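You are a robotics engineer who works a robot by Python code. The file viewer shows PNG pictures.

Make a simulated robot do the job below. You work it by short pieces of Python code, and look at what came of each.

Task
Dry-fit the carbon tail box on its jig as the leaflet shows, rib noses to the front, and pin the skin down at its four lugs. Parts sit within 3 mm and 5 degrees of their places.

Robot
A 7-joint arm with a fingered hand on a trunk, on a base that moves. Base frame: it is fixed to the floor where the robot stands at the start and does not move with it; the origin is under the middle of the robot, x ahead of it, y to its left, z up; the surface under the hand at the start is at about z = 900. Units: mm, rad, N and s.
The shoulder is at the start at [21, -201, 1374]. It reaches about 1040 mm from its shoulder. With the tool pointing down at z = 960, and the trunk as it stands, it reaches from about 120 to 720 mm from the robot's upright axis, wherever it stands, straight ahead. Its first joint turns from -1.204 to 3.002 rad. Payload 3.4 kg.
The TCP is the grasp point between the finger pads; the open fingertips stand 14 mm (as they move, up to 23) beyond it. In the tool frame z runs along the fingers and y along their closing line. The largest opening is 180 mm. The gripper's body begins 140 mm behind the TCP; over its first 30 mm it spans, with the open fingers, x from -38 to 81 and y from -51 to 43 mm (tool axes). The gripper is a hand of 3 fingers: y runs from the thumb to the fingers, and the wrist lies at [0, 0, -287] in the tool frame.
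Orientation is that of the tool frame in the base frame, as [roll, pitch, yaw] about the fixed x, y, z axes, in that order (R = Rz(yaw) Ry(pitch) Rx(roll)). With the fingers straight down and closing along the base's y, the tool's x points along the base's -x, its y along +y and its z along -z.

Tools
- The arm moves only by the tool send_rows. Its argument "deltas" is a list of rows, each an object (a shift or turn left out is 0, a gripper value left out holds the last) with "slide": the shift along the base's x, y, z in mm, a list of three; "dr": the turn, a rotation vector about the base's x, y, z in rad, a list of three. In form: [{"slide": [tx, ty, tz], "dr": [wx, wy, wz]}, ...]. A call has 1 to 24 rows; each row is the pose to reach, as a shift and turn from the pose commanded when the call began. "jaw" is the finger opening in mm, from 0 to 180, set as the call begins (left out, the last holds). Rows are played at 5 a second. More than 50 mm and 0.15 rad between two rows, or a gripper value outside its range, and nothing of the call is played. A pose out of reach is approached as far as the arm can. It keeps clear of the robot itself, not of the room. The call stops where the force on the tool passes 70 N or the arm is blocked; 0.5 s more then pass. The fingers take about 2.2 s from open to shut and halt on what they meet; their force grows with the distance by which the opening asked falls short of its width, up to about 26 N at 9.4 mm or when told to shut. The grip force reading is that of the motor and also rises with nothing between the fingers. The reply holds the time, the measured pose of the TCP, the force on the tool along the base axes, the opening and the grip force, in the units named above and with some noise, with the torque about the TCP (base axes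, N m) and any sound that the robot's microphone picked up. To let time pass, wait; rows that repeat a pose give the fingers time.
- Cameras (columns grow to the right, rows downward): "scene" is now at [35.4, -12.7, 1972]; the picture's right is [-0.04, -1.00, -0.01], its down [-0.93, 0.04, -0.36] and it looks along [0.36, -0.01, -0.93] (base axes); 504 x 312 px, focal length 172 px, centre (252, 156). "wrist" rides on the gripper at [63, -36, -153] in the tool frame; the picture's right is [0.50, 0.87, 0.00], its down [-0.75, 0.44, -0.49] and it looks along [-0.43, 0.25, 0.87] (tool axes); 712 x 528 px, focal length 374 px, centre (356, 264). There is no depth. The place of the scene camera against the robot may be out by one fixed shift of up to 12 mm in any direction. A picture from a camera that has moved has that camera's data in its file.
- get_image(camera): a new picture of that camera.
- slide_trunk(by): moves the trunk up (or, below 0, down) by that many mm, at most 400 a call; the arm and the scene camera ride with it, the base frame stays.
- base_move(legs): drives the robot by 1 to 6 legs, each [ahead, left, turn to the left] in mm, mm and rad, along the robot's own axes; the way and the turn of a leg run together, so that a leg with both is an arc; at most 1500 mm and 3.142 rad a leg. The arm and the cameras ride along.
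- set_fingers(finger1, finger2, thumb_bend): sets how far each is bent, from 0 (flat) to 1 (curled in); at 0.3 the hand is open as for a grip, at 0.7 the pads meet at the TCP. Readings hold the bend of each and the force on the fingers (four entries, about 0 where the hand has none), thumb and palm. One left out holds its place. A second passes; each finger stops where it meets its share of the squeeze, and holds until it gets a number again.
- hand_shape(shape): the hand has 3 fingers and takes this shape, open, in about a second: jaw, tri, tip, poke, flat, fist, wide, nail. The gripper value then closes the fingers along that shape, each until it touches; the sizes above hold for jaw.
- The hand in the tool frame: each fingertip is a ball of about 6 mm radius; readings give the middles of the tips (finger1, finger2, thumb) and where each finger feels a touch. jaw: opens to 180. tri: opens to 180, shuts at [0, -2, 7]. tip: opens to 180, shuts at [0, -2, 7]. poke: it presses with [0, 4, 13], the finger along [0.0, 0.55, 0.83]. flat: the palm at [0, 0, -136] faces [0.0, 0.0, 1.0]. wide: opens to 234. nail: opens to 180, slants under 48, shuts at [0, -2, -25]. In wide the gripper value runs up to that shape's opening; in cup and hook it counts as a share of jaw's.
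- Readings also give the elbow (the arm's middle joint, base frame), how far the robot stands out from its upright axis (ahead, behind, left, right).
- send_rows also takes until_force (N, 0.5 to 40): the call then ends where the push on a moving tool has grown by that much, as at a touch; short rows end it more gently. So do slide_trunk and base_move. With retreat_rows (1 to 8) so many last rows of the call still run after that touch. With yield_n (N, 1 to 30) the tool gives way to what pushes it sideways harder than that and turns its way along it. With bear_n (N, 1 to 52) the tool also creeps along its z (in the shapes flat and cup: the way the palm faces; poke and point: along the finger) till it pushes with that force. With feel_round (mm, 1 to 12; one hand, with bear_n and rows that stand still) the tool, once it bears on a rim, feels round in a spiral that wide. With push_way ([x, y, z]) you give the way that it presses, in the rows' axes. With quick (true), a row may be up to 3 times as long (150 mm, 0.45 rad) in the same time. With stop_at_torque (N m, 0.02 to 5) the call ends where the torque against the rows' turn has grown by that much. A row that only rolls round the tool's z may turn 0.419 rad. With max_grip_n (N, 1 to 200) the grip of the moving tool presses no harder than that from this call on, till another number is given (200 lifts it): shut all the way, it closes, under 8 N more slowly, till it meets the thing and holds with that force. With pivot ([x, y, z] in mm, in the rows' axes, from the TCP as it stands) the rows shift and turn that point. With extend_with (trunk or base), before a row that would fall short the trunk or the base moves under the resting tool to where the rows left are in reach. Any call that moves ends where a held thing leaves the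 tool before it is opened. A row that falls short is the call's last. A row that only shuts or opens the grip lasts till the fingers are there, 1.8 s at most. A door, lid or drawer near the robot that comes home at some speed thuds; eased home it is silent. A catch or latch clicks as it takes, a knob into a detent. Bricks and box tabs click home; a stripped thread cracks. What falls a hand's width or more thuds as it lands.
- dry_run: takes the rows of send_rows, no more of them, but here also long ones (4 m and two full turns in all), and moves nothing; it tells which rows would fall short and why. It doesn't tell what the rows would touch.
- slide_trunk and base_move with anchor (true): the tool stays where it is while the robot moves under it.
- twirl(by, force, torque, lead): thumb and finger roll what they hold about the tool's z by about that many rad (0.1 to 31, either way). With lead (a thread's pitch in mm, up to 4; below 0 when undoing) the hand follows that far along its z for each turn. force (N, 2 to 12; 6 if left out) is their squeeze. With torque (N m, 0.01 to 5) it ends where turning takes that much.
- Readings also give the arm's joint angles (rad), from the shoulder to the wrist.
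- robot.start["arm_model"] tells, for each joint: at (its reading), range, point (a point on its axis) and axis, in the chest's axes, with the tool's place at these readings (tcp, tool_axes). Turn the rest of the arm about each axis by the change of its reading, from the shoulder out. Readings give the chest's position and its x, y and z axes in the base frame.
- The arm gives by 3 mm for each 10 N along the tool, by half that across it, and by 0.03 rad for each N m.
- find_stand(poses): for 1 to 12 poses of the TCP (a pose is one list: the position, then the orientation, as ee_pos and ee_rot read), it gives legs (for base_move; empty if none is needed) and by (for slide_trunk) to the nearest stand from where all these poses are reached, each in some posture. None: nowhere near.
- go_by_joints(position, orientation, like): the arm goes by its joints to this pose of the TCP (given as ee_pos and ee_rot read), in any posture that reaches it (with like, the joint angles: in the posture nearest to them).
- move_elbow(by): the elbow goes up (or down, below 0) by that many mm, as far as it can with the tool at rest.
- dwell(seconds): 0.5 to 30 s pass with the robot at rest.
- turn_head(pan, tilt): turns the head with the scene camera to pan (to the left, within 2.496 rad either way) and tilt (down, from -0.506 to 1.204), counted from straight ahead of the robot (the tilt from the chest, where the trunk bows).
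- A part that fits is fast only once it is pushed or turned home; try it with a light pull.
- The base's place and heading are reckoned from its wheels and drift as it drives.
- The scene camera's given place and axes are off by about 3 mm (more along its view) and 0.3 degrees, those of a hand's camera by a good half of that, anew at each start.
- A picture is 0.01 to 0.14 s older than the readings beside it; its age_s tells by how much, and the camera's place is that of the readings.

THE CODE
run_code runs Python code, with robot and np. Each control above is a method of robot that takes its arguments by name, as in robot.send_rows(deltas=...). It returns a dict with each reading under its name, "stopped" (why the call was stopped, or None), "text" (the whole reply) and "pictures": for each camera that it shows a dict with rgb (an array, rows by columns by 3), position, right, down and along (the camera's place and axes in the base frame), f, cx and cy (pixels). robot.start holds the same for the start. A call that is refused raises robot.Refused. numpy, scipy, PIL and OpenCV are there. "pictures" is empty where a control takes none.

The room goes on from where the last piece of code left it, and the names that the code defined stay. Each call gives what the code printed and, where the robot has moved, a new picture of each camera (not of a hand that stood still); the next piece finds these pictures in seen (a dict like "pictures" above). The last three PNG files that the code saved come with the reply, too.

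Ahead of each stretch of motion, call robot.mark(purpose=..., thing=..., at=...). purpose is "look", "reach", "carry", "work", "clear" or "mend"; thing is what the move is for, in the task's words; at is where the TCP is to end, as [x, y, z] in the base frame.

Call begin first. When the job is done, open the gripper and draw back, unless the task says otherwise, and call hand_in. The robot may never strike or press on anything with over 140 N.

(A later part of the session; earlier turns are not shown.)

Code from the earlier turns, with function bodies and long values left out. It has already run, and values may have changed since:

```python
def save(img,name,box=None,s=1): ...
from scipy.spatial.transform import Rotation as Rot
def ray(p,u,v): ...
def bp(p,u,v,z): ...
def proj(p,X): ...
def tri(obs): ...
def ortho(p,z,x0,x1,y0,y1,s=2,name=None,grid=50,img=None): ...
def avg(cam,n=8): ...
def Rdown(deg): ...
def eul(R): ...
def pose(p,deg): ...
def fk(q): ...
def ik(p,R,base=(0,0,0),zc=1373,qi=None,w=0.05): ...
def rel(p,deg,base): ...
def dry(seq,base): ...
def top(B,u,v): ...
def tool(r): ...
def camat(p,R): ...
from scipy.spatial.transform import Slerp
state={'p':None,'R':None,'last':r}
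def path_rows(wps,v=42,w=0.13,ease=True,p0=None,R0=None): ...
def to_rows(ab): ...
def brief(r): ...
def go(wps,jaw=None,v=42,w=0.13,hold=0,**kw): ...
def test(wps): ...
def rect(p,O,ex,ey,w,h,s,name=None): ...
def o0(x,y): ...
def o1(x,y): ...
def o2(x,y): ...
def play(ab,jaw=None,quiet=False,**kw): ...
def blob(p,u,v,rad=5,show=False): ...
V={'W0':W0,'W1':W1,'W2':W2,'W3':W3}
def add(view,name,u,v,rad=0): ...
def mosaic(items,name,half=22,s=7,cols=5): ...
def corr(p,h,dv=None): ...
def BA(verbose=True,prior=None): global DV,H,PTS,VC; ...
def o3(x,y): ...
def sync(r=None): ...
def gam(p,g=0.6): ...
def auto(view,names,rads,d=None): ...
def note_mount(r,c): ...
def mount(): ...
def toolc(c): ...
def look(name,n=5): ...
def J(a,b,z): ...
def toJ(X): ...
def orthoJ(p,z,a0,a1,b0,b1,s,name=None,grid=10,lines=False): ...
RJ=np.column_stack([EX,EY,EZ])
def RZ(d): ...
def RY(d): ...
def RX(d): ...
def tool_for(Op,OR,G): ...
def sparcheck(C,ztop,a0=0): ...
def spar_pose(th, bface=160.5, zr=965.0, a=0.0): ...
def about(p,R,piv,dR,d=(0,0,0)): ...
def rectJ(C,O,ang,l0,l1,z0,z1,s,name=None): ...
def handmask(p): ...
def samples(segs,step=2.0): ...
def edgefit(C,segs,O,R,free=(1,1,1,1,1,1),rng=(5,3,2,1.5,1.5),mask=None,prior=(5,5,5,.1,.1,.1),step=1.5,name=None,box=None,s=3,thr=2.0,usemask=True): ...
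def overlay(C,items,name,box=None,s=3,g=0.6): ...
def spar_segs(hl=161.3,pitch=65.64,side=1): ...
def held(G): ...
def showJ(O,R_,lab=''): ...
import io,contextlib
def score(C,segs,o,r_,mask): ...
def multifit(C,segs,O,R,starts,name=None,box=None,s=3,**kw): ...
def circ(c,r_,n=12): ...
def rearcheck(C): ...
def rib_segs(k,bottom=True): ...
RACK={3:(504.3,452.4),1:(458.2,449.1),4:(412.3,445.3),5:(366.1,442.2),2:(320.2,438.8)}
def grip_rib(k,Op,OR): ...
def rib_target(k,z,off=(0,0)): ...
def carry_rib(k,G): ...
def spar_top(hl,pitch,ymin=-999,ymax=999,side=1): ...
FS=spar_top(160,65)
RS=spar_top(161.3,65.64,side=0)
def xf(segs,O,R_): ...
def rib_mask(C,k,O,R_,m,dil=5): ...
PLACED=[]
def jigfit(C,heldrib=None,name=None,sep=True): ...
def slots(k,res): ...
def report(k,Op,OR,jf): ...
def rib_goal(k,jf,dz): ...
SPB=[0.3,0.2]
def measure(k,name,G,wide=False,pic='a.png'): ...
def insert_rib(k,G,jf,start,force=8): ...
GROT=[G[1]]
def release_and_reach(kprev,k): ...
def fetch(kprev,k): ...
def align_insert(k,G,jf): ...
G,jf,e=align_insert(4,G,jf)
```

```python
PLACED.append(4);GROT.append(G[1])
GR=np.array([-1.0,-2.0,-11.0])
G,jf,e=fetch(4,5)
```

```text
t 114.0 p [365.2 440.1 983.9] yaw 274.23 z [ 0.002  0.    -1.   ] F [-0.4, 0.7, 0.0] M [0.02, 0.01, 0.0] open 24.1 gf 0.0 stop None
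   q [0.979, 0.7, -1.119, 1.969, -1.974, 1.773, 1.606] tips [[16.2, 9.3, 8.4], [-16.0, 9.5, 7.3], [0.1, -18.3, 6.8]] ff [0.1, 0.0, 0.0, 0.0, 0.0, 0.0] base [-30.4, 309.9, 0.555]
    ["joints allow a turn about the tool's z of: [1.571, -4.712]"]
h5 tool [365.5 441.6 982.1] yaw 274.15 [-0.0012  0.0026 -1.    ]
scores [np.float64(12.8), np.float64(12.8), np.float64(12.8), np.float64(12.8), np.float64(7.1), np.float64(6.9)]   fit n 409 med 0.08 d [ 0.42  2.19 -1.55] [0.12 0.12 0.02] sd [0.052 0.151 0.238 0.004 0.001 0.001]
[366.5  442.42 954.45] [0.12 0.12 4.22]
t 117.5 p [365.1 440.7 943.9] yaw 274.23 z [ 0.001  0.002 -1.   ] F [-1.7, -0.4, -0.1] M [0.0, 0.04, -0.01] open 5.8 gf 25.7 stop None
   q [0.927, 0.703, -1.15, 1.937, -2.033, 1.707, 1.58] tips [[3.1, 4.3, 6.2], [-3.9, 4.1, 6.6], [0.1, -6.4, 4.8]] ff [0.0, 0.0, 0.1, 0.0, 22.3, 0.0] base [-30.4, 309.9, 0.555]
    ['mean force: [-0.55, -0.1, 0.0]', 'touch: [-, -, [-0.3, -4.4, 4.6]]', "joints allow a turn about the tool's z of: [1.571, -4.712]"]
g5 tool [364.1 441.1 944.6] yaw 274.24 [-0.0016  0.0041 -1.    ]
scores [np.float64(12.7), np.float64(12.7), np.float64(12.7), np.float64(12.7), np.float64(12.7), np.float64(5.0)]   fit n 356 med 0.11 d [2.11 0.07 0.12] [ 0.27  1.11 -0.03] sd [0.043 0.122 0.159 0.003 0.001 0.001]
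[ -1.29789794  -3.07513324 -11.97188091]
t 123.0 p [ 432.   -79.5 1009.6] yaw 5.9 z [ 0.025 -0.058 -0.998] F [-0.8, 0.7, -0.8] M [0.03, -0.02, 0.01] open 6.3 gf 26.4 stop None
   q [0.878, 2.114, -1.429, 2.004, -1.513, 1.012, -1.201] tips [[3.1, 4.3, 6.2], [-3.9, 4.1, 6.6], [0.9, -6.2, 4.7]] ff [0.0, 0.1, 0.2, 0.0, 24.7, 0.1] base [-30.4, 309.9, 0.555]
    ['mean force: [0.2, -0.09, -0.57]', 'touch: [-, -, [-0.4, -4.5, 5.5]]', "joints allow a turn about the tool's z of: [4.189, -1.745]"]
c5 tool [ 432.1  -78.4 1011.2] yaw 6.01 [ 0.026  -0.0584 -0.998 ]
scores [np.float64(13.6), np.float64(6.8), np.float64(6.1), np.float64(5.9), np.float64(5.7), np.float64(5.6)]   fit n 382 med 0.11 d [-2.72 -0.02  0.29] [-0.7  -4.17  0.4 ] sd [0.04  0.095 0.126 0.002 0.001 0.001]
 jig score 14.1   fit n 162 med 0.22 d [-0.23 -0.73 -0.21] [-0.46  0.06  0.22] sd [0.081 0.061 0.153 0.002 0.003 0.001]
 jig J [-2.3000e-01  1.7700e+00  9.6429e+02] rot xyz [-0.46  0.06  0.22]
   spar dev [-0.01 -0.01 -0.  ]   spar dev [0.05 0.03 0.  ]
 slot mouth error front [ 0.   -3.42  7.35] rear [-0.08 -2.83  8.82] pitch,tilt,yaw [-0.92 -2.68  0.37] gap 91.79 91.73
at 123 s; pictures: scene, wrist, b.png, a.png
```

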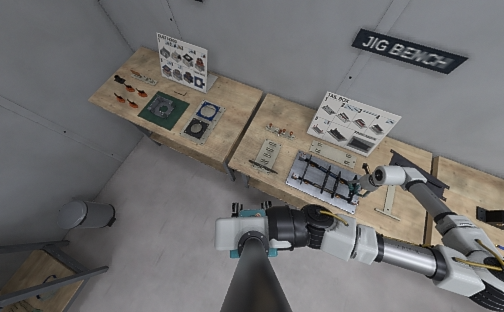

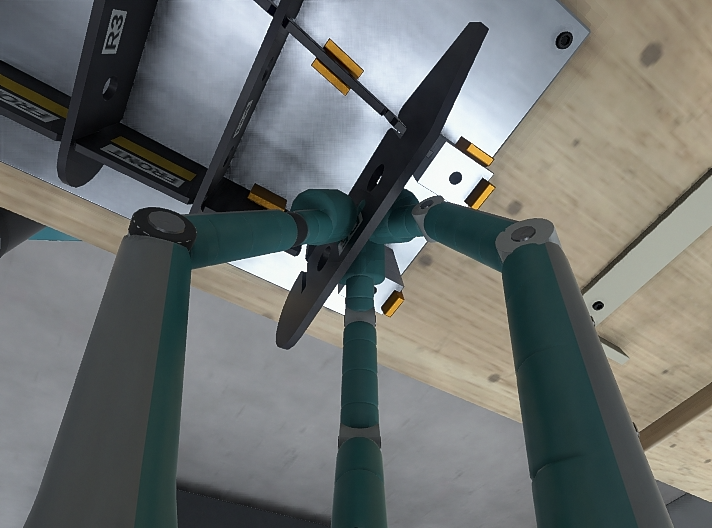

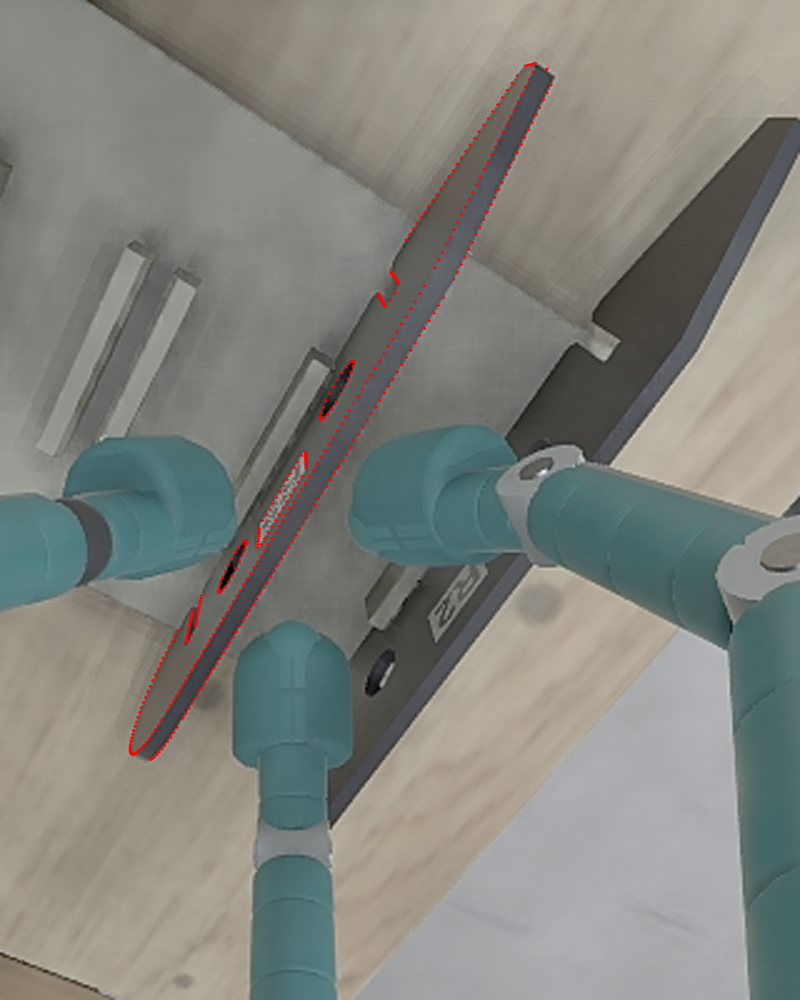

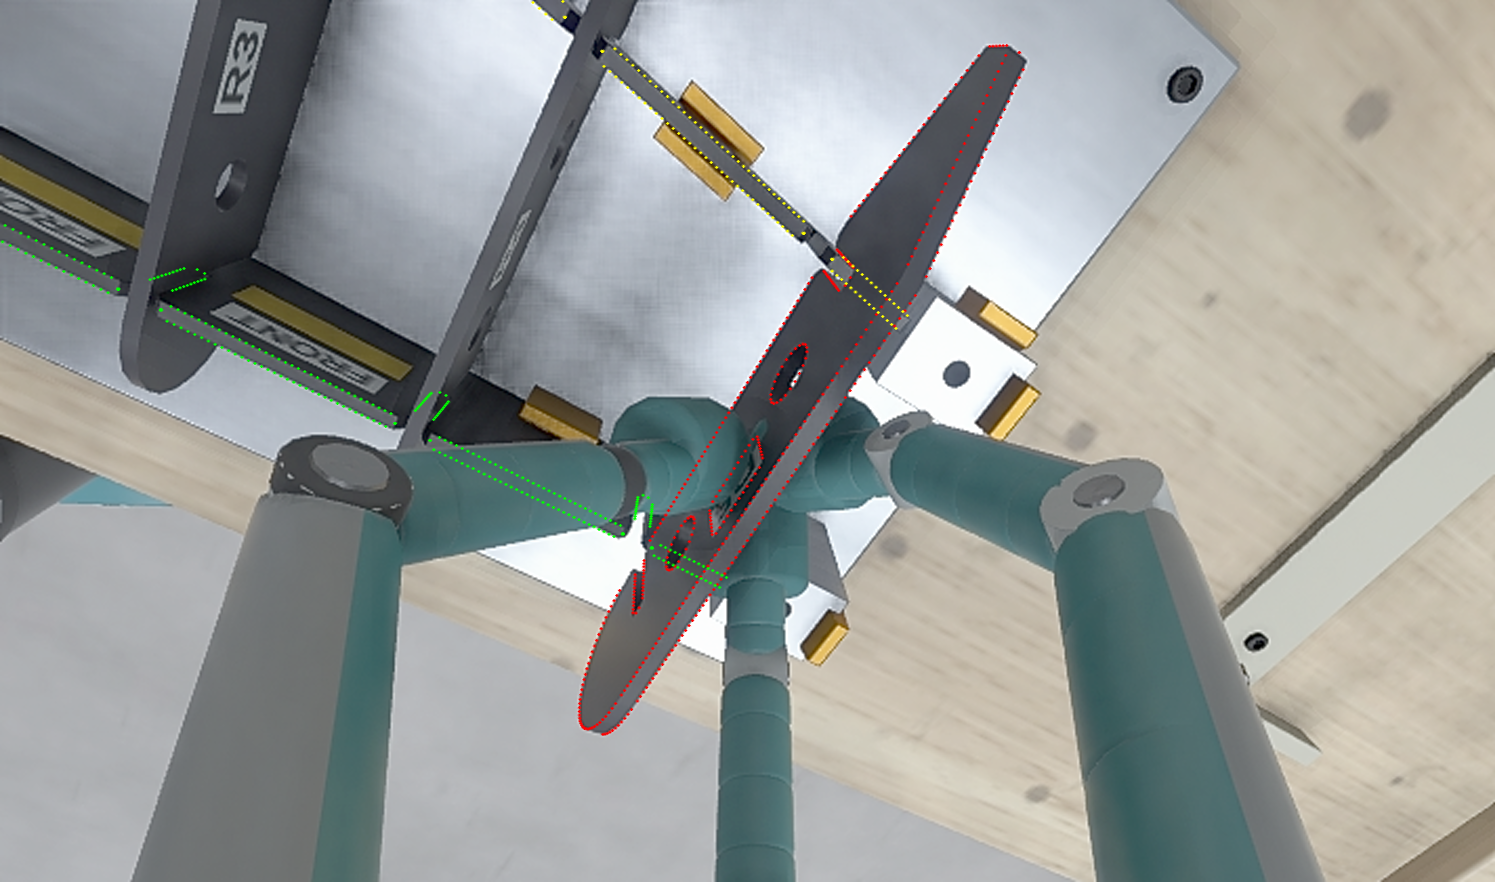

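```python
G,jf,e=align_insert(5,G,jf)
```

```text
t 124.0 p [ 433.1  -74.9 1007. ] yaw 5.39 z [ 0.013 -0.095 -0.995] F [-0.2, 0.1, -0.3] M [-0.01, -0.02, 0.02] open 6.3 gf 25.9 stop None
   q [0.853, 2.077, -1.393, 2.011, -1.559, 1.049, -1.122] tips [[3.1, 4.3, 6.2], [-3.9, 4.1, 6.6], [0.9, -6.2, 4.7]] ff [0.0, 0.0, 0.1, 0.1, 24.6, 0.1] base [-30.4, 309.9, 0.555]
    ['touch: [-, -, [0.7, -3.4, 4.9]]', "joints allow a turn about the tool's z of: [4.014, -1.745]"]
a5 tool [ 434.1  -75.1 1008.5] yaw 5.36 [ 0.0123 -0.0953 -0.9954]
scores [np.float64(13.6), np.float64(13.6), np.float64(13.6), np.float64(13.6), np.float64(13.6)]   fit n 377 med 0.11 d [-0.02 -0.03  0.04] [-1.97 -0.04 -0.02] sd [0.047 0.086 0.119 0.002 0.001 0.001]
 jig score 13.2   fit n 183 med 0.18 d [0.1  0.26 1.73] [-0.29 -1.15  0.06] sd [0.062 0.055 0.112 0.002 0.004 0.001]
 jig J [1.0000e-01 2.6000e-01 9.6623e+02] rot xyz [-0.3  -1.15  0.07]
   spar dev [-0.01 -0.01  0.  ]   spar dev [0.02 0.13 0.  ]
 slot mouth error front [1.8  0.52 3.77] rear [1.75 0.18 1.8 ] pitch,tilt,yaw [ 1.23 -0.51 -0.2 ] gap 91.76 91.73
t 127.5 p [433.1 -74.6 951.8] yaw 5.84 z [ 0.016 -0.101 -0.995] F [-1.4, -0.3, 0.3] M [0.0, 0.0, -0.02] open 6.3 gf 25.9 stop None
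   q [0.829, 1.99, -1.484, 1.972, -1.648, 0.948, -1.063] tips [[3.1, 4.3, 6.2], [-3.9, 4.1, 6.6], [0.9, -6.2, 4.7]] ff [0.1, 0.1, 0.0, 0.0, 24.8, 0.0] base [-30.4, 309.9, 0.555]
    ['touch: [-, -, [0.4, -3.0, 5.3]]', "joints allow a turn about the tool's z of: [4.014, -1.92]"]
i5 tool [432.6 -74.4 952.1] yaw 5.86 [ 0.0171 -0.0996 -0.9949]
scores [np.float64(12.3), np.float64(12.3), np.float64(12.3), np.float64(12.3), np.float64(12.3)]   fit n 364 med 0.1 d [-0.11  0.44  0.16] [-1.8  -0.32 -0.26] sd [0.044 0.083 0.111 0.002 0.001 0.001]
 jig score 13.6   fit n 172 med 0.16 d [-0.04 -0.8   0.49] [ 0.1  -0.17 -0.07] sd [0.079 0.065 0.123 0.001 0.002 0.001]
 jig J [-4.0000e-02  1.7000e+00  9.6499e+02] rot xyz [ 0.1  -0.17 -0.07]
   spar dev [-0.    0.03  0.  ]   spar dev [ 0. -0.  0.]
 slot mouth error front [  0.08  -0.39 -50.3 ] rear [ 7.000e-02  2.000e-02 -5.067e+01] pitch,tilt,yaw [ 0.23 -0.16  0.17] gap 91.74 91.73
at 128 s; pictures: scene, wrist, b.png, a.png
```

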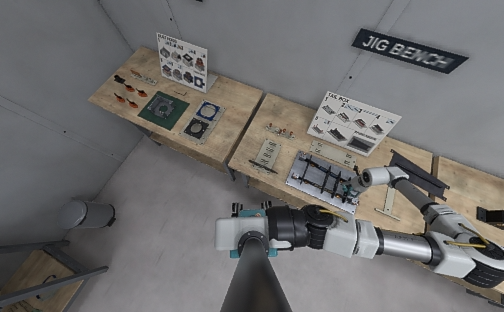

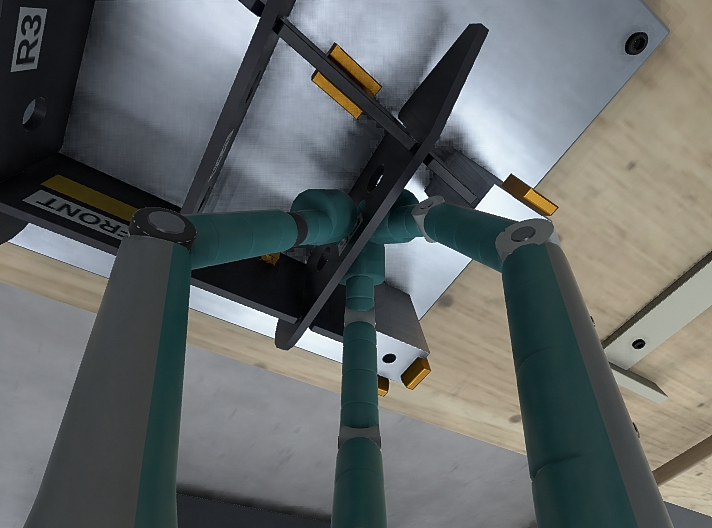

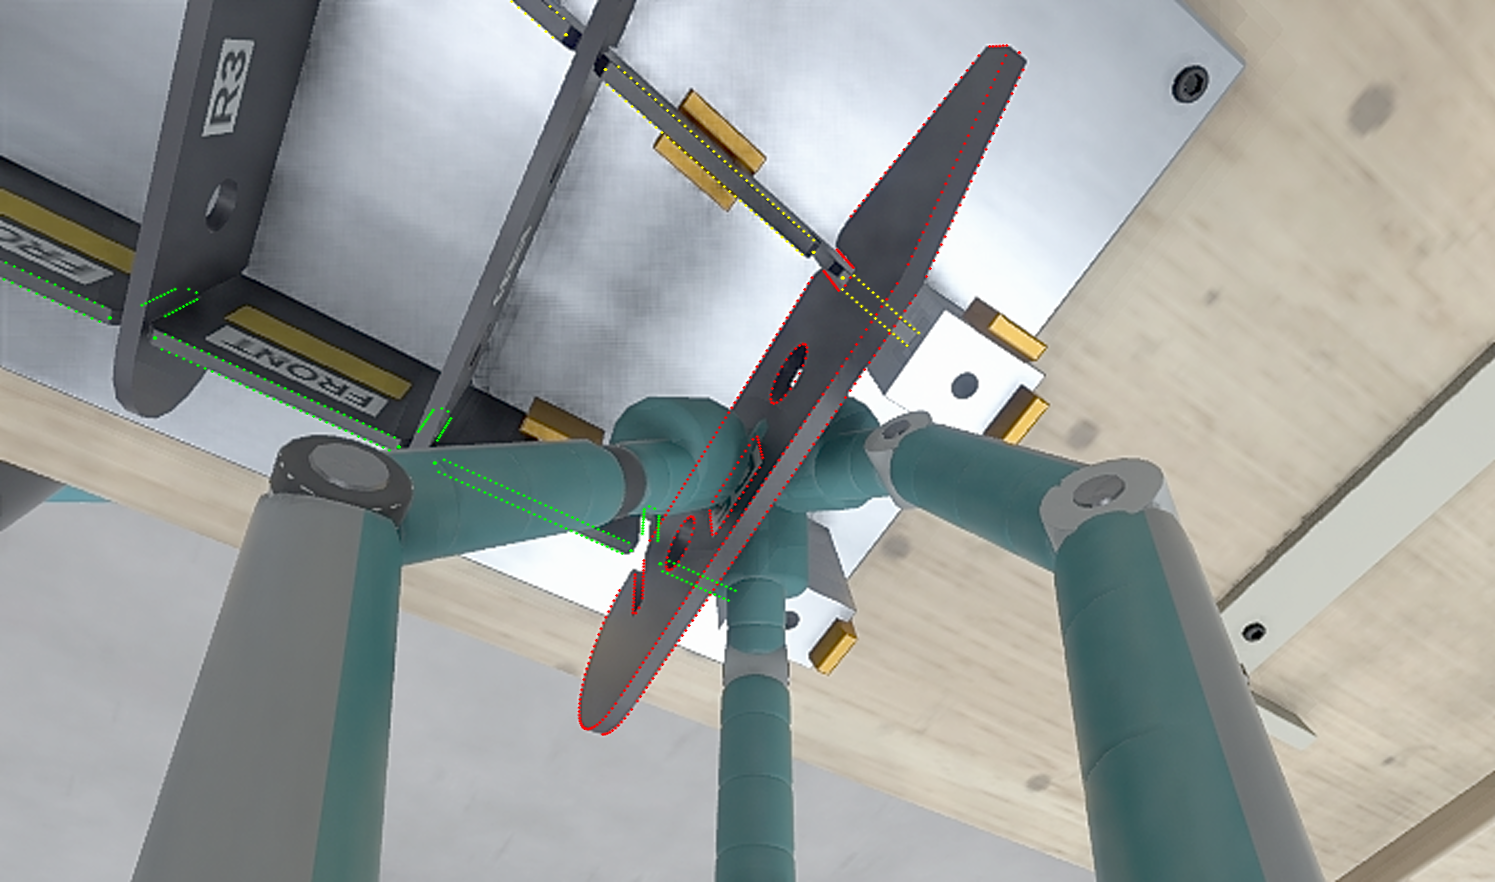

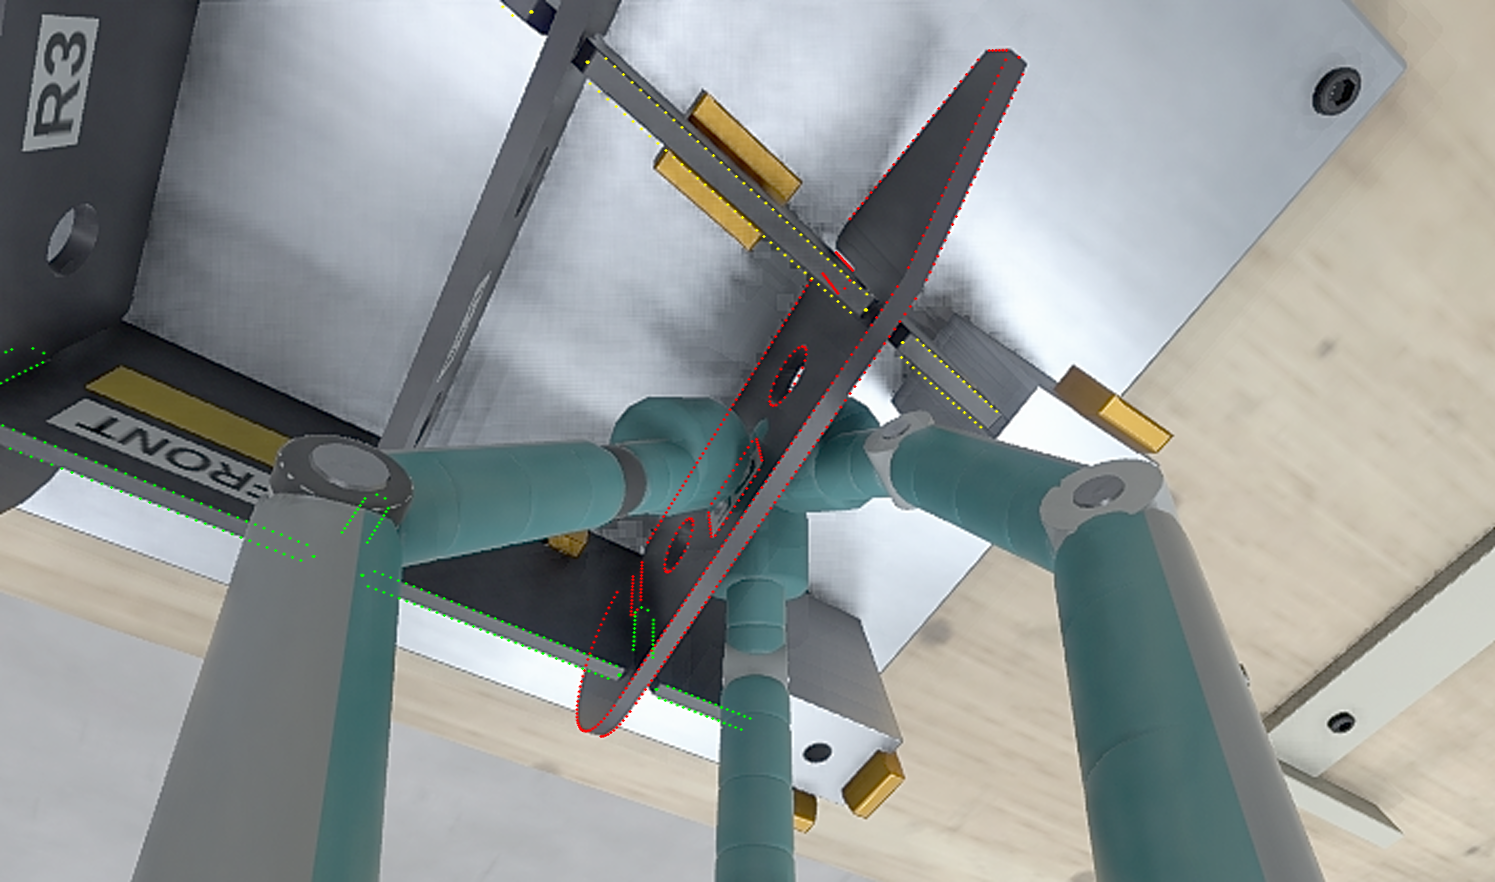

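```python
PLACED.append(5);GROT.append(G[1])
def release_and_reach(kprev,k):
    p,R=state['p'].copy(),state['R'].copy()
    robot.mark(purpose='clear',thing='rib R%d'%kprev,at=list(map(float,p+[0,0,45])))
    play([(p,R)],jaw=20,quiet=True)
    Rg=Rdown(274.2);tp=np.array([*RACK[k],956.])+RZ(4.2)@GR
    robot.mark(purpose='reach',thing='rib R%d'%k,at=list(map(float,tp)))
    hov=np.array([tp[0],tp[1],984.])
    sl=Slerp([0,1],Rot.from_matrix(np.array([R,Rg])))
    def mid(f,z,g): q=p+(hov-p)*f;q[2]=z;return q,sl(g).as_matrix()
    r=go([(p+[0,0,36],R),mid(0.08,1010,0.08),mid(0.5,1018,0.55),mid(0.93,1003,1),(hov,Rg)],v=40,w=0.135,hold=1)
    C=look('h%d'%k)
    Op,OR=multifit(C,rib_segs(k,False),np.array([*RACK[k],956.]),RZ(4.2),[(x,y,0,0,0,0) for x in (-2,0,2) for y in (-2,2)],rng=(3,2,1.5,1.5),name='b.png',box=(240,0,560,400),s=2.5)
    print(Op.round(2),Rot.from_matrix(OR).as_euler('xyz',degrees=True).round(2))
    return Op,OR
GR=np.array([-1.5,-2.0,-12.0])
G,jf,e=fetch(5,2)
```

```text
t 133.2 p [318.1 436.9 983.4] yaw 274.11 z [-0.005 -0.001 -1.   ] F [-0.3, -0.4, 0.0] M [-0.02, 0.02, -0.01] open 21.2 gf 0.0 stop None
   q [0.997, 0.677, -1.18, 2.073, -1.958, 1.784, 1.747] tips [[15.6, 8.2, 7.9], [-14.9, 8.2, 7.1], [0.3, -16.3, 7.0]] ff [0.0, 0.0, 0.0, 0.0, 0.0, 0.0] base [-30.4, 309.9, 0.555]
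    ["joints allow a turn about the tool's z of: [1.396, -4.887]"]
h2 tool [318.4 434.8 984.1] yaw 274.27 [-0.0019 -0.0032 -1.    ]
scores [np.float64(13.2), np.float64(13.2), np.float64(13.2), np.float64(12.3), np.float64(7.7), np.float64(6.5)]   fit n 429 med 0.09 d [ 0.73 -3.06  0.07] [-0.08  0.07  0.11] sd [0.049 0.115 0.244 0.003 0.001 0.001]
[321.01 437.8  956.07] [-0.08  0.07  4.31]
t 137.0 p [319.5 436.  944.9] yaw 274.23 z [-0.005 -0.001 -1.   ] F [-1.0, 0.1, 0.5] M [0.0, 0.04, 0.04] open 4.3 gf 25.7 stop None
   q [0.942, 0.682, -1.216, 2.035, -2.03, 1.719, 1.712] tips [[2.3, 3.8, 6.7], [-4.1, 4.5, 5.4], [0.9, -5.5, 4.6]] ff [0.0, 0.0, 0.0, 0.1, 25.2, 0.0] base [-30.4, 309.9, 0.555]
    ['mean force: [-0.32, -0.01, 0.32]', 'touch: [-, -, [0.4, -2.8, 5.3]]', "joints allow a turn about the tool's z of: [1.396, -4.887]"]
g2 tool [319.7 436.2 943.4] yaw 274.21 [-0.0033 -0.0026 -1.    ]
scores [np.float64(13.3), np.float64(13.3), np.float64(13.3), np.float64(13.3), np.float64(7.9), np.float64(7.0)]   fit n 365 med 0.09 d [-0.96  0.83  2.16] [ 0.34 -0.19 -0.1 ] sd [0.05  0.089 0.186 0.003 0.001 0.001]
[ -2.2892967   -1.95245206 -12.84777715]
t 142.0 p [ 432.3  118.3 1011.4] yaw 5.67 z [ 0.017 -0.066 -0.998] F [0.3, 0.7, -0.5] M [0.01, -0.01, 0.02] open 4.4 gf 26.0 stop None
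   q [0.951, 1.663, -1.197, 2.176, -1.719, 1.393, -0.569] tips [[2.3, 3.8, 6.7], [-3.3, 4.2, 6.1], [0.9, -5.5, 4.6]] ff [0.2, 0.1, 0.1, 0.0, 25.7, 0.0] base [-30.4, 309.9, 0.555]
    ['mean force: [-0.11, 0.14, -0.61]', 'touch: [-, -, [-0.1, -2.9, 5.3]]', "joints allow a turn about the tool's z of: [3.491, -2.269]"]
c2 tool [ 431.9  118.3 1012.2] yaw 5.59 [ 0.0156 -0.0687 -0.9975]
scores [np.float64(12.4), np.float64(12.4), np.float64(12.4), np.float64(12.4), np.float64(12.4), np.float64(7.3)]   fit n 416 med 0.11 d [-0.83 -0.07 -0.06] [-0.21  3.8   1.31] sd [0.063 0.09  0.161 0.002 0.001 0.001]
 jig score 13.4   fit n 233 med 0.25 d [-1.11 -1.09  0.7 ] [-0.07 -0.   -0.1 ] sd [0.041 0.156 0.1   0.001 0.002 0.   ]
 jig J [ -1.11   1.41 965.2 ] rot xyz [-0.07 -0.   -0.1 ]
   spar dev [-0.01 -0.29 -0.  ]   spar dev [ 0.01  0.12 -0.  ]
 slot mouth error front [ 0.51 -4.61  9.75] rear [ 0.47 -2.5   9.49] pitch,tilt,yaw [0.13 1.58 1.17] gap 119.15 119.14
at 142 s; pictures: scene, wrist, b.png, a.png
```

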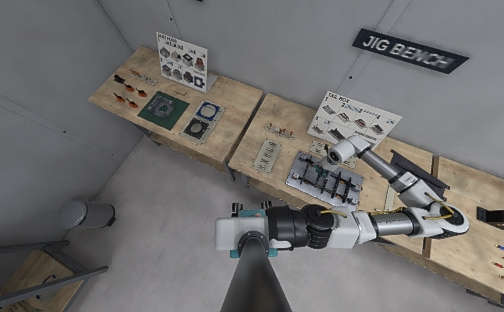

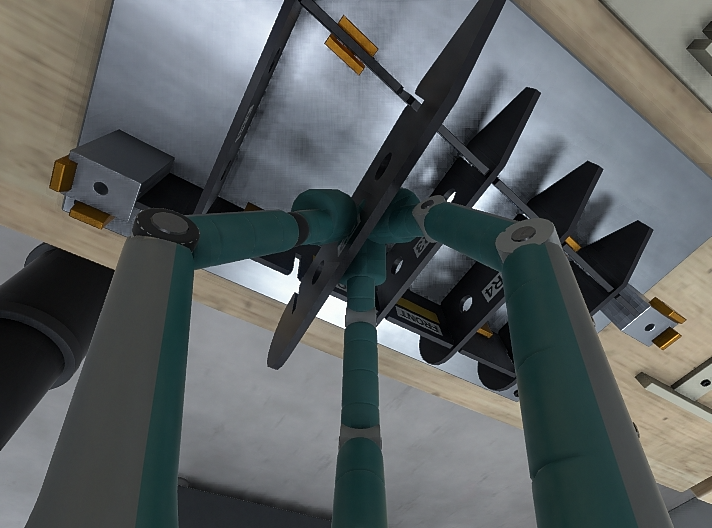

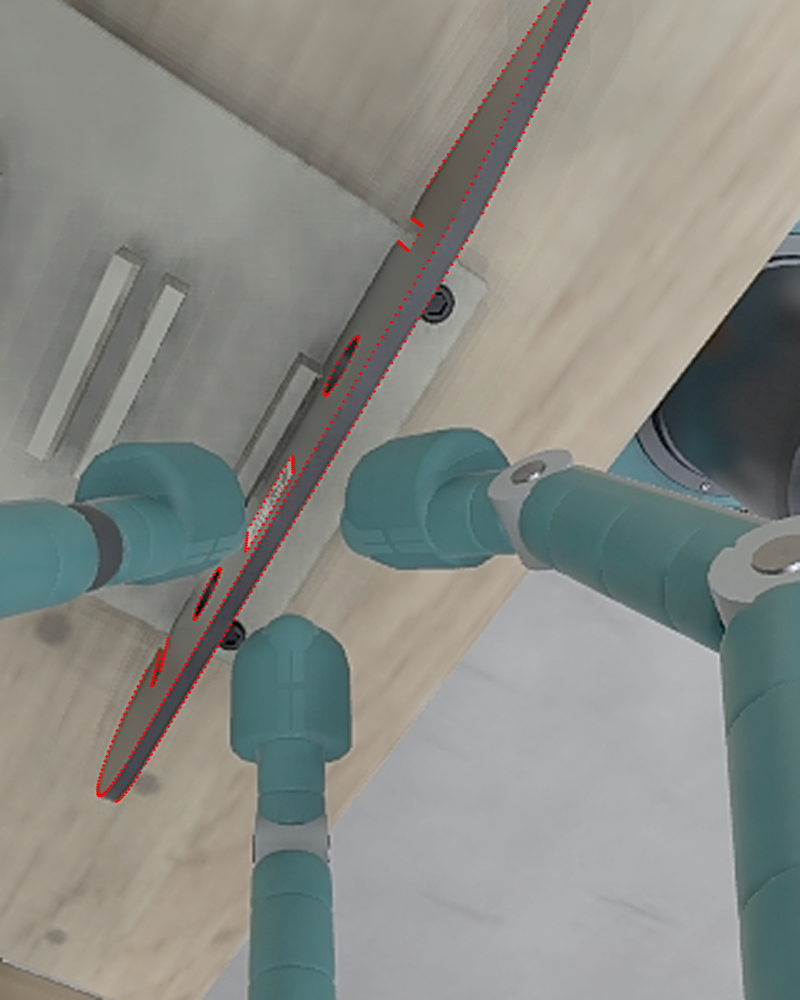

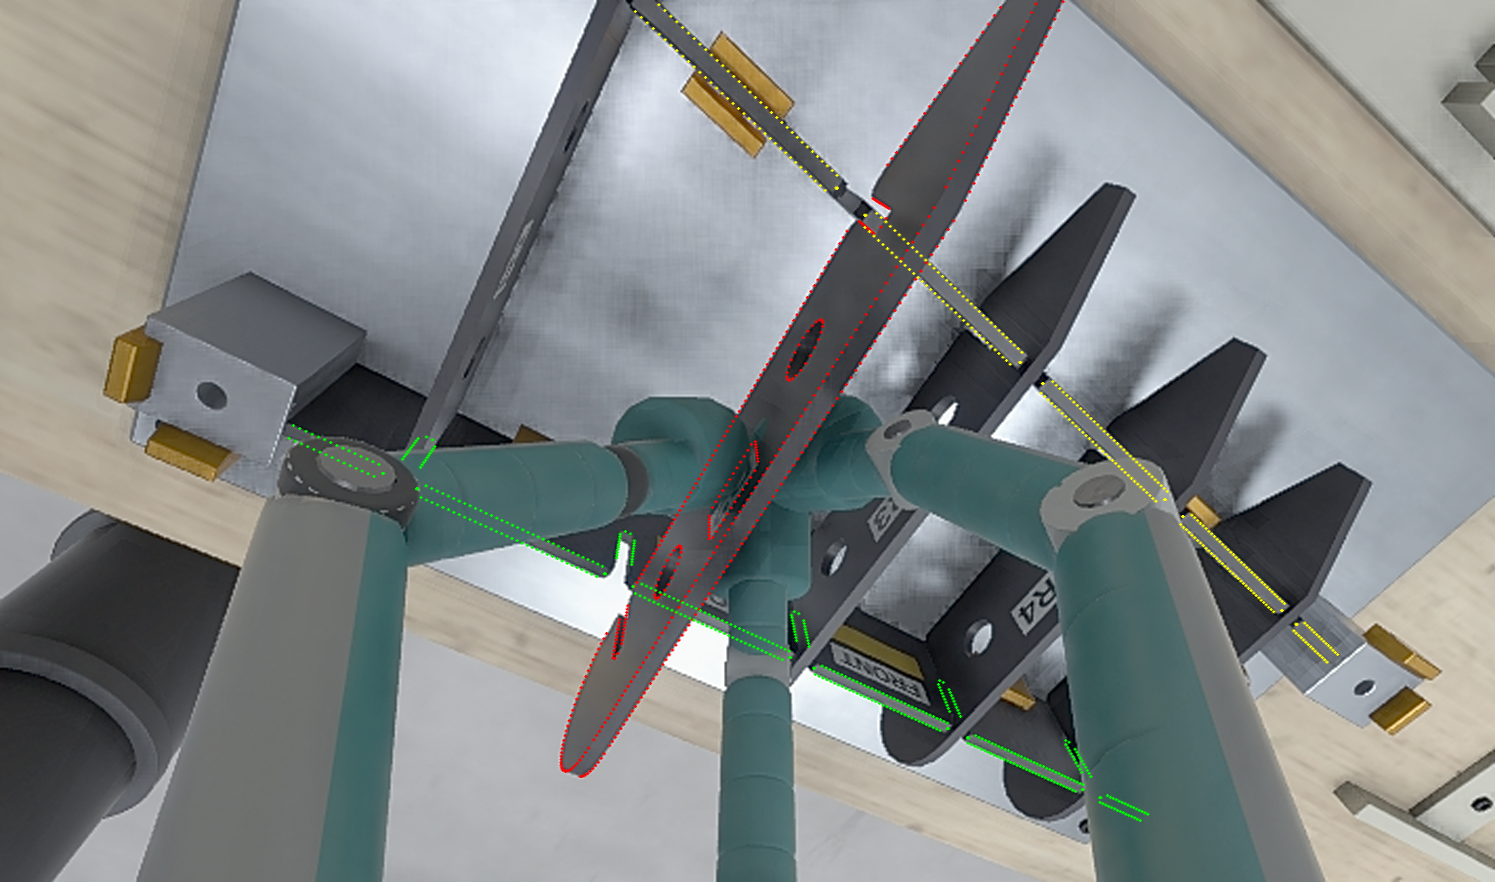

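```python
G,jf,e=align_insert(2,G,jf)
S2=avg('scene',10)
ortho(S2,905,600,950,-750,-200,2.6,'b.png');
```

```text
t 143.6 p [ 433.2  122.  1005.2] yaw 4.64 z [ 0.013 -0.041 -0.999] F [-0.1, 0.9, -0.8] M [0.03, -0.01, 0.01] open 4.4 gf 26.1 stop None
   q [0.939, 1.672, -1.213, 2.171, -1.716, 1.342, -0.564] tips [[2.3, 3.8, 6.7], [-3.3, 4.2, 6.1], [0.9, -5.5, 4.6]] ff [0.0, 0.0, 0.1, 0.1, 25.6, 0.0] base [-30.4, 309.9, 0.555]
    ['touch: [-, -, [0.0, -3.1, 5.0]]', "joints allow a turn about the tool's z of: [3.491, -2.269]"]
a2 tool [ 431.8  121.5 1004.6] yaw 4.64 [ 0.0151 -0.0403 -0.9991]
scores [np.float64(12.6), np.float64(12.6), np.float64(12.6), np.float64(12.6), np.float64(12.6)]   fit n 413 med 0.09 d [-0.03 -0.01 -0.06] [-1.95 -0.03 -0.01] sd [0.051 0.088 0.157 0.002 0.001 0.001]
 jig score 13.4   fit n 249 med 0.22 d [1.48 1.21 0.27] [-0.01 -0.01 -0.04] sd [0.039 0.115 0.092 0.001 0.002 0.   ]
 jig J [-5.2000e-01  1.2100e+00  9.6477e+02] rot xyz [-0.01 -0.01 -0.04]
   spar dev [-0.   -0.12  0.  ]   spar dev [0.05 0.26 0.  ]
 slot mouth error front [0.26 0.7  2.42] rear [0.21 0.75 2.37] pitch,tilt,yaw [ 0.02 -0.04  0.16] gap 119.19 119.14
t 146.8 p [431.3 120.2 951.6] yaw 4.64 z [ 0.013 -0.041 -0.999] F [1.7, -0.8, 2.4] M [0.0, -0.01, 0.0] open 4.9 gf 26.0 stop None
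   q [0.864, 1.623, -1.274, 2.126, -1.806, 1.237, -0.539] tips [[2.3, 3.8, 6.7], [-3.3, 4.2, 6.1], [0.9, -5.5, 4.6]] ff [0.1, 0.1, 0.1, 0.0, 26.3, 0.1] base [-30.4, 309.9, 0.555]
    ['touch: [-, -, [0.7, -2.2, 5.1]]', "joints allow a turn about the tool's z of: [3.491, -2.443]"]
i2 tool [430.4 119.5 952.4] yaw 4.58 [ 0.0145 -0.041  -0.9991]
scores [np.float64(11.3), np.float64(11.2), np.float64(11.2), np.float64(11.2), np.float64(11.2)]   fit n 378 med 0.16 d [ 0.29 -1.26  1.25] [ 2.23  0.17 -0.33] sd [0.094 0.139 0.308 0.004 0.001 0.001]
 jig score 14.3   fit n 213 med 0.14 d [0.57 4.1  0.92] [ 0.05 -5.11 -0.18] sd [0.116 0.391 0.138 0.001 0.008 0.001]
 jig J [ -1.43   4.1  965.42] rot xyz [ 0.06 -5.11 -0.18]
   spar dev [0. 0. 0.]   spar dev [-0.  0.  0.]
 slot mouth error front [ -3.92  -3.76 -48.84] rear [ -4.45  -3.84 -60.03] pitch,tilt,yaw [ 5.39  0.24 -0.06] gap 119.13 119.14
at 147 s; pictures: scene, wrist, a.png, b.png
```

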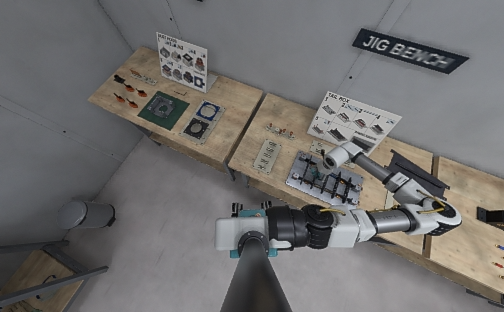

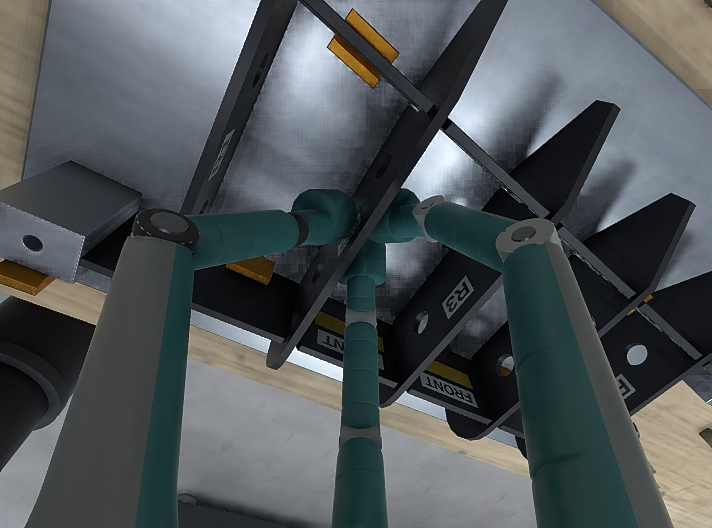

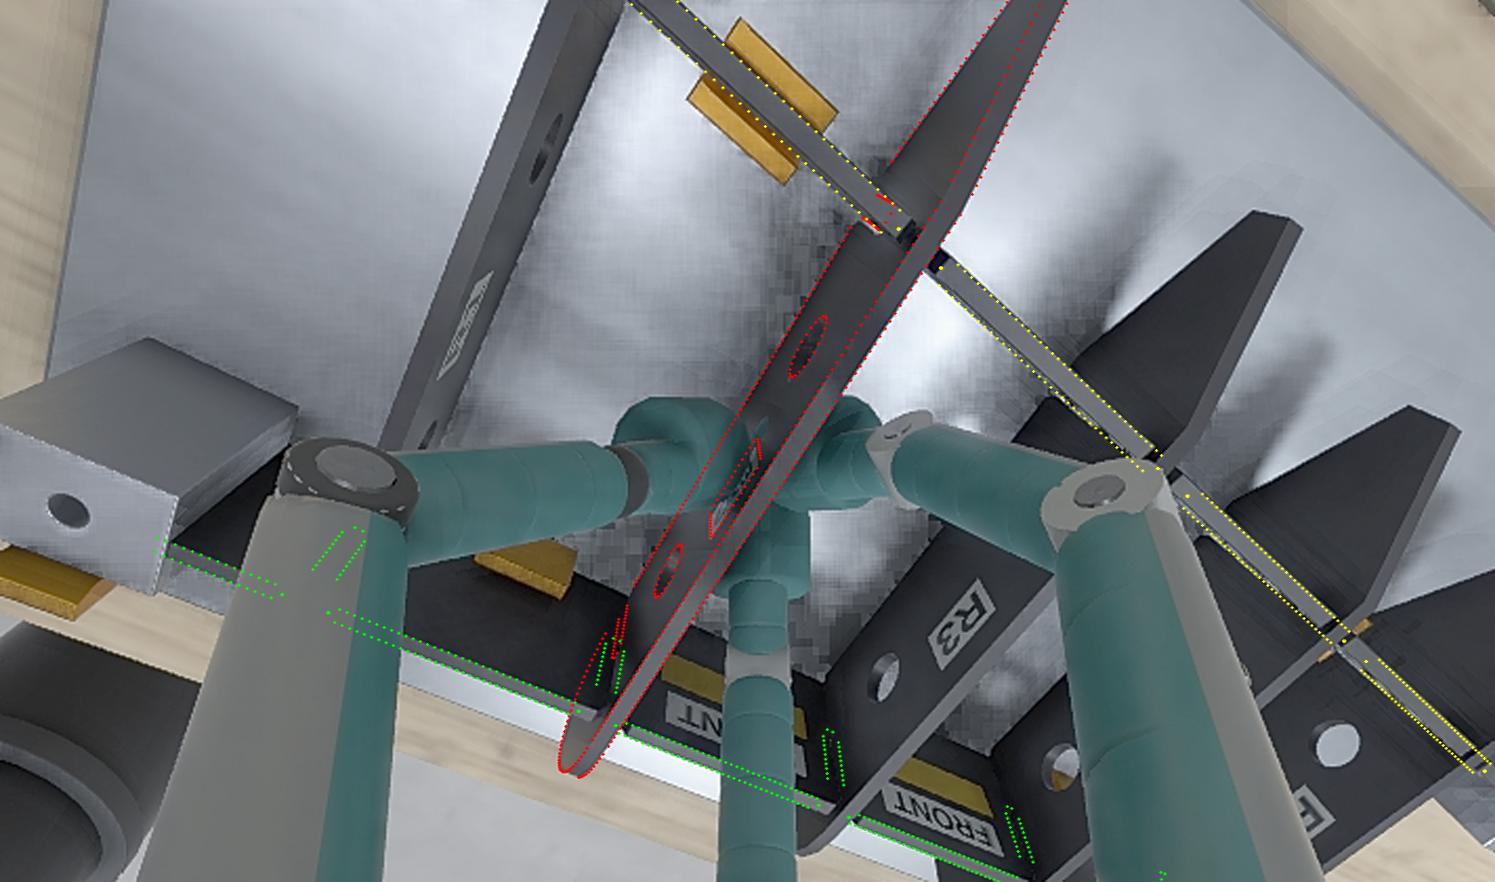

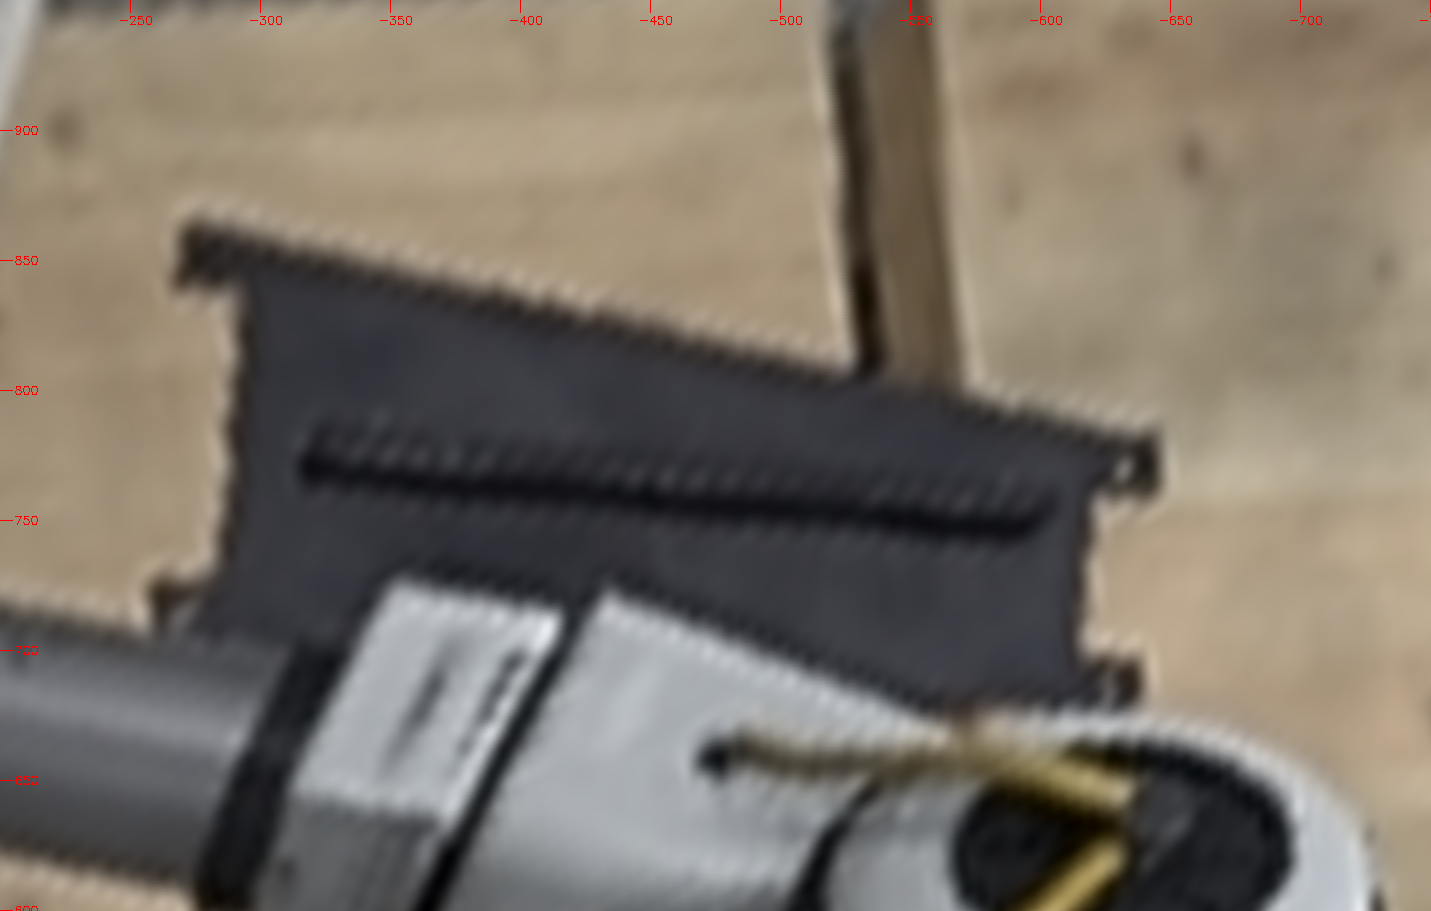

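```python
def jigfit(C,heldrib=None,name=None,extra=None,m=None):
    m=handmask(C) if m is None else m
    if heldrib: m=rib_mask(C,*heldrib,m)
    for k in PLACED: m=rib_mask(C,k,*rib_target(k,964.5),m,dil=9)
    segs=xf(FS,(0,SPB[0],0),np.eye(3))+xf(RS,(110,SPB[1],0),RZ(-8))+(extra or [])
    best=None
    for d in [(0,0,0),(2,0,0),(-2,0,0),(0,2.5,0),(0,-2.5,0),(2,2.5,0),(2,-2.5,0),(-2,2.5,0),(-2,-2.5,0)]:
        with contextlib.redirect_stdout(io.StringIO()) as b:
            o,r_=edgefit(C,segs,J(d[0],d[1],964.5),RJ,mask=m,free=(1,1,1,0,0,1),prior=(4,4,2,.002,.002,.004),rng=(3,2,1.5,1.5))
        sc=score(C,segs,o,r_,m)
        if best is None or sc>best[0]: best=(sc,o,r_,b.getvalue())
    sc,o,r_,txt=best;print(' jig score',round(sc,1),txt,end='');showJ(o,r_,' jig')
    return o,r_,[(o+r_@np.array([0,SPB[0],0]),r_),(o+r_@np.array([110,SPB[1],0]),r_@RZ(-8))]
C=corr(V['i2'],H);Op,OR=held(G)
jf=jigfit(C,(2,Op,OR));report(2,Op,OR,jf)
def dry2(seq,base):
    bx,by,bh=state['last']['robot x, y, heading'];rows=[]
    Ra=Rot.from_euler('z',bh-base[2]).as_matrix();prev=np.degrees(np.arctan2(state['R'][1,0],state['R'][0,0]))
    for p,d in seq:
        pl=Ra@(np.array(p,float)-[base[0],base[1],0])+[bx,by,0];Rl=Ra@(Rdown(d) if np.isscalar(d) else d)
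        rows.append({'slide':list(map(float,pl-state['p'])),'dr':list(map(float,Rot.from_matrix(Rl@state['R'].T).as_rotvec()))})
    return robot.dry_run(deltas=rows)['text'].split('\n')[0]
for base in [(-15,-110,0.555),(-15,-170,0.555),(40,-150,0.2)]:
    print(base,dry2([((480,-330,1020),340),((762,-447,1000),265.4),((762,-447,912),265.4),((740,-440,1030),265.4),((480,-200,1040),270),((430,60,1030),274.3),((430,60,975),274.3)],base))
    q,e=ik((762,-447,912),Rdown(265.4),base,qi=[0.5,1.5,-0.6,1,-1.5,1.2,0]);print(q.round(2),e)
    q,e=ik((430,60,975),Rdown(274.3),base,qi=[0.8,1.,-1,2,-1.9,1.6,1]);print(q.round(2),e)
```

```text
jig score 13.9   fit n 214 med 0.18 d [-1.21  0.55  1.21] [ 0.    0.   -0.15] sd [0.044 0.106 0.045 0.   ]
 jig J [-1.2100e+00  5.5000e-01  9.6571e+02] rot xyz [ 0.    0.   -0.15]
 slot mouth error front [  0.24  -0.17 -49.22] rear [  0.24  -0.3  -49.8 ] pitch,tilt,yaw [ 0.28  0.18 -0.11] gap 119.14 119.14
(-15, -110, 0.555) every row is in reach
[ 0.82  1.13 -0.77  0.67 -1.82  1.4   0.08] 0.00023652546032629522
[ 1.    0.62 -1.09  1.76 -2.    1.76  1.46] 7.374151452261928e-05
(-15, -170, 0.555) every row is in reach
[ 0.84  1.09 -0.8   0.77 -1.86  1.42  0.21] 0.00019398216567255295
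[ 1.05  0.47 -1.12  1.6  -2.03  1.76  1.46] 0.00010504055789370226
(40, -150, 0.2) every row is in reach
[ 1.07  0.73 -0.95  0.74 -2.    1.47  0.19] 0.00023629224696747895
[ 1.07  0.12 -1.24  1.55 -2.08  1.79  1.41] 0.0001419274791305704
at 147 s; pictures: scene, wrist
```

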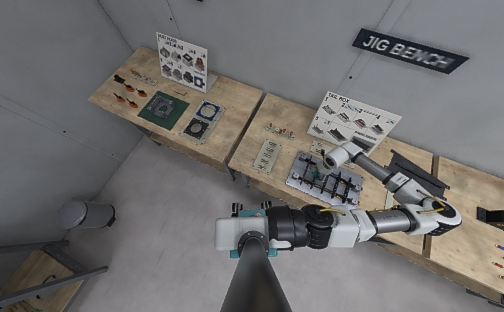

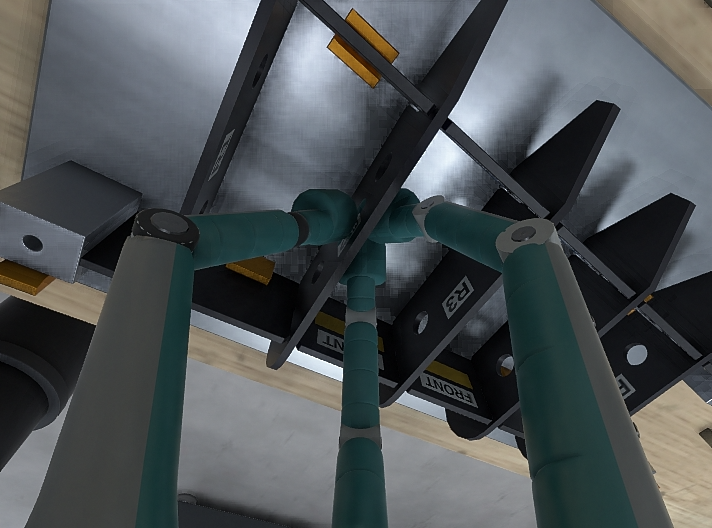

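```python
PLACED.append(2)
p,R=state['p'].copy(),state['R'].copy()
robot.mark(purpose='clear',thing='rib R2',at=list(map(float,p+[20,0,90])))
play([(p,R)],jaw=24,quiet=True)
r=go([(p+[0,0,38],R),(p+[20,0,90],Rdown(-10))],v=30,w=0.1,jaw=28)
C=look('W30')
jf=jigfit(C)
items=[]
for k in (1,2,3,4,5):
    o,r_=rib_goal(k,jf,0)
    top=[s_ for s_ in rib_segs(k) if min(s_[0][2],s_[1][2])>-20 and abs(s_[0][1])>0 and not(-9<s_[0][2]<-6 and abs(s_[0][1])<11)]
    with contextlib.redirect_stdout(io.StringIO()) as b:
        o2,r2=edgefit(C,top,o,r_,free=(1,1,1,0,0,0),rng=(2,1.5))
    print(k,(r_.T@(o2-o)).round(2));items.append((top,o2,r2))
overlay(C,items,'a.png',None,2)
```

```text
t 150.0 p [ 450.9  120.9 1040.7] yaw 350.15 z [-0.002 -0.    -1.   ] F [0.7, 0.2, 0.0] M [-0.01, 0.03, -0.01] open 27.9 gf 0.1 stop None
   q [0.951, 1.702, -1.133, 2.117, -1.604, 1.381, -0.407] tips [[17.3, 10.0, 7.0], [-17.2, 10.5, 7.6], [-0.1, -19.4, 7.0]] ff [0.0, 0.0, 0.1, 0.0, 0.0, 0.0] base [-30.4, 309.9, 0.555]
    ["joints allow a turn about the tool's z of: [3.316, -2.443]"]
W30 tool [ 452.   122.2 1041. ] yaw 350.21 [-1.5e-03  2.0e-04 -1.0e+00]
 jig score 13.7   fit n 338 med 0.21 d [-1.49  1.43  0.42] [ 0.  0. -0.] sd [0.045 0.151 0.09  0.   ]
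 jig J [5.1000e-01 1.4300e+00 9.6492e+02] rot xyz [ 0.  0. -0.]
1 [-0.28  0.06  0.37]
2 [ 0.25  0.08 -1.13]
3 [-0.37 -0.07 -0.22]
4 [-0.53 -0.1  -0.05]
5 [-0.96 -0.11 -0.26]
at 150 s; pictures: scene, wrist, a.png
```

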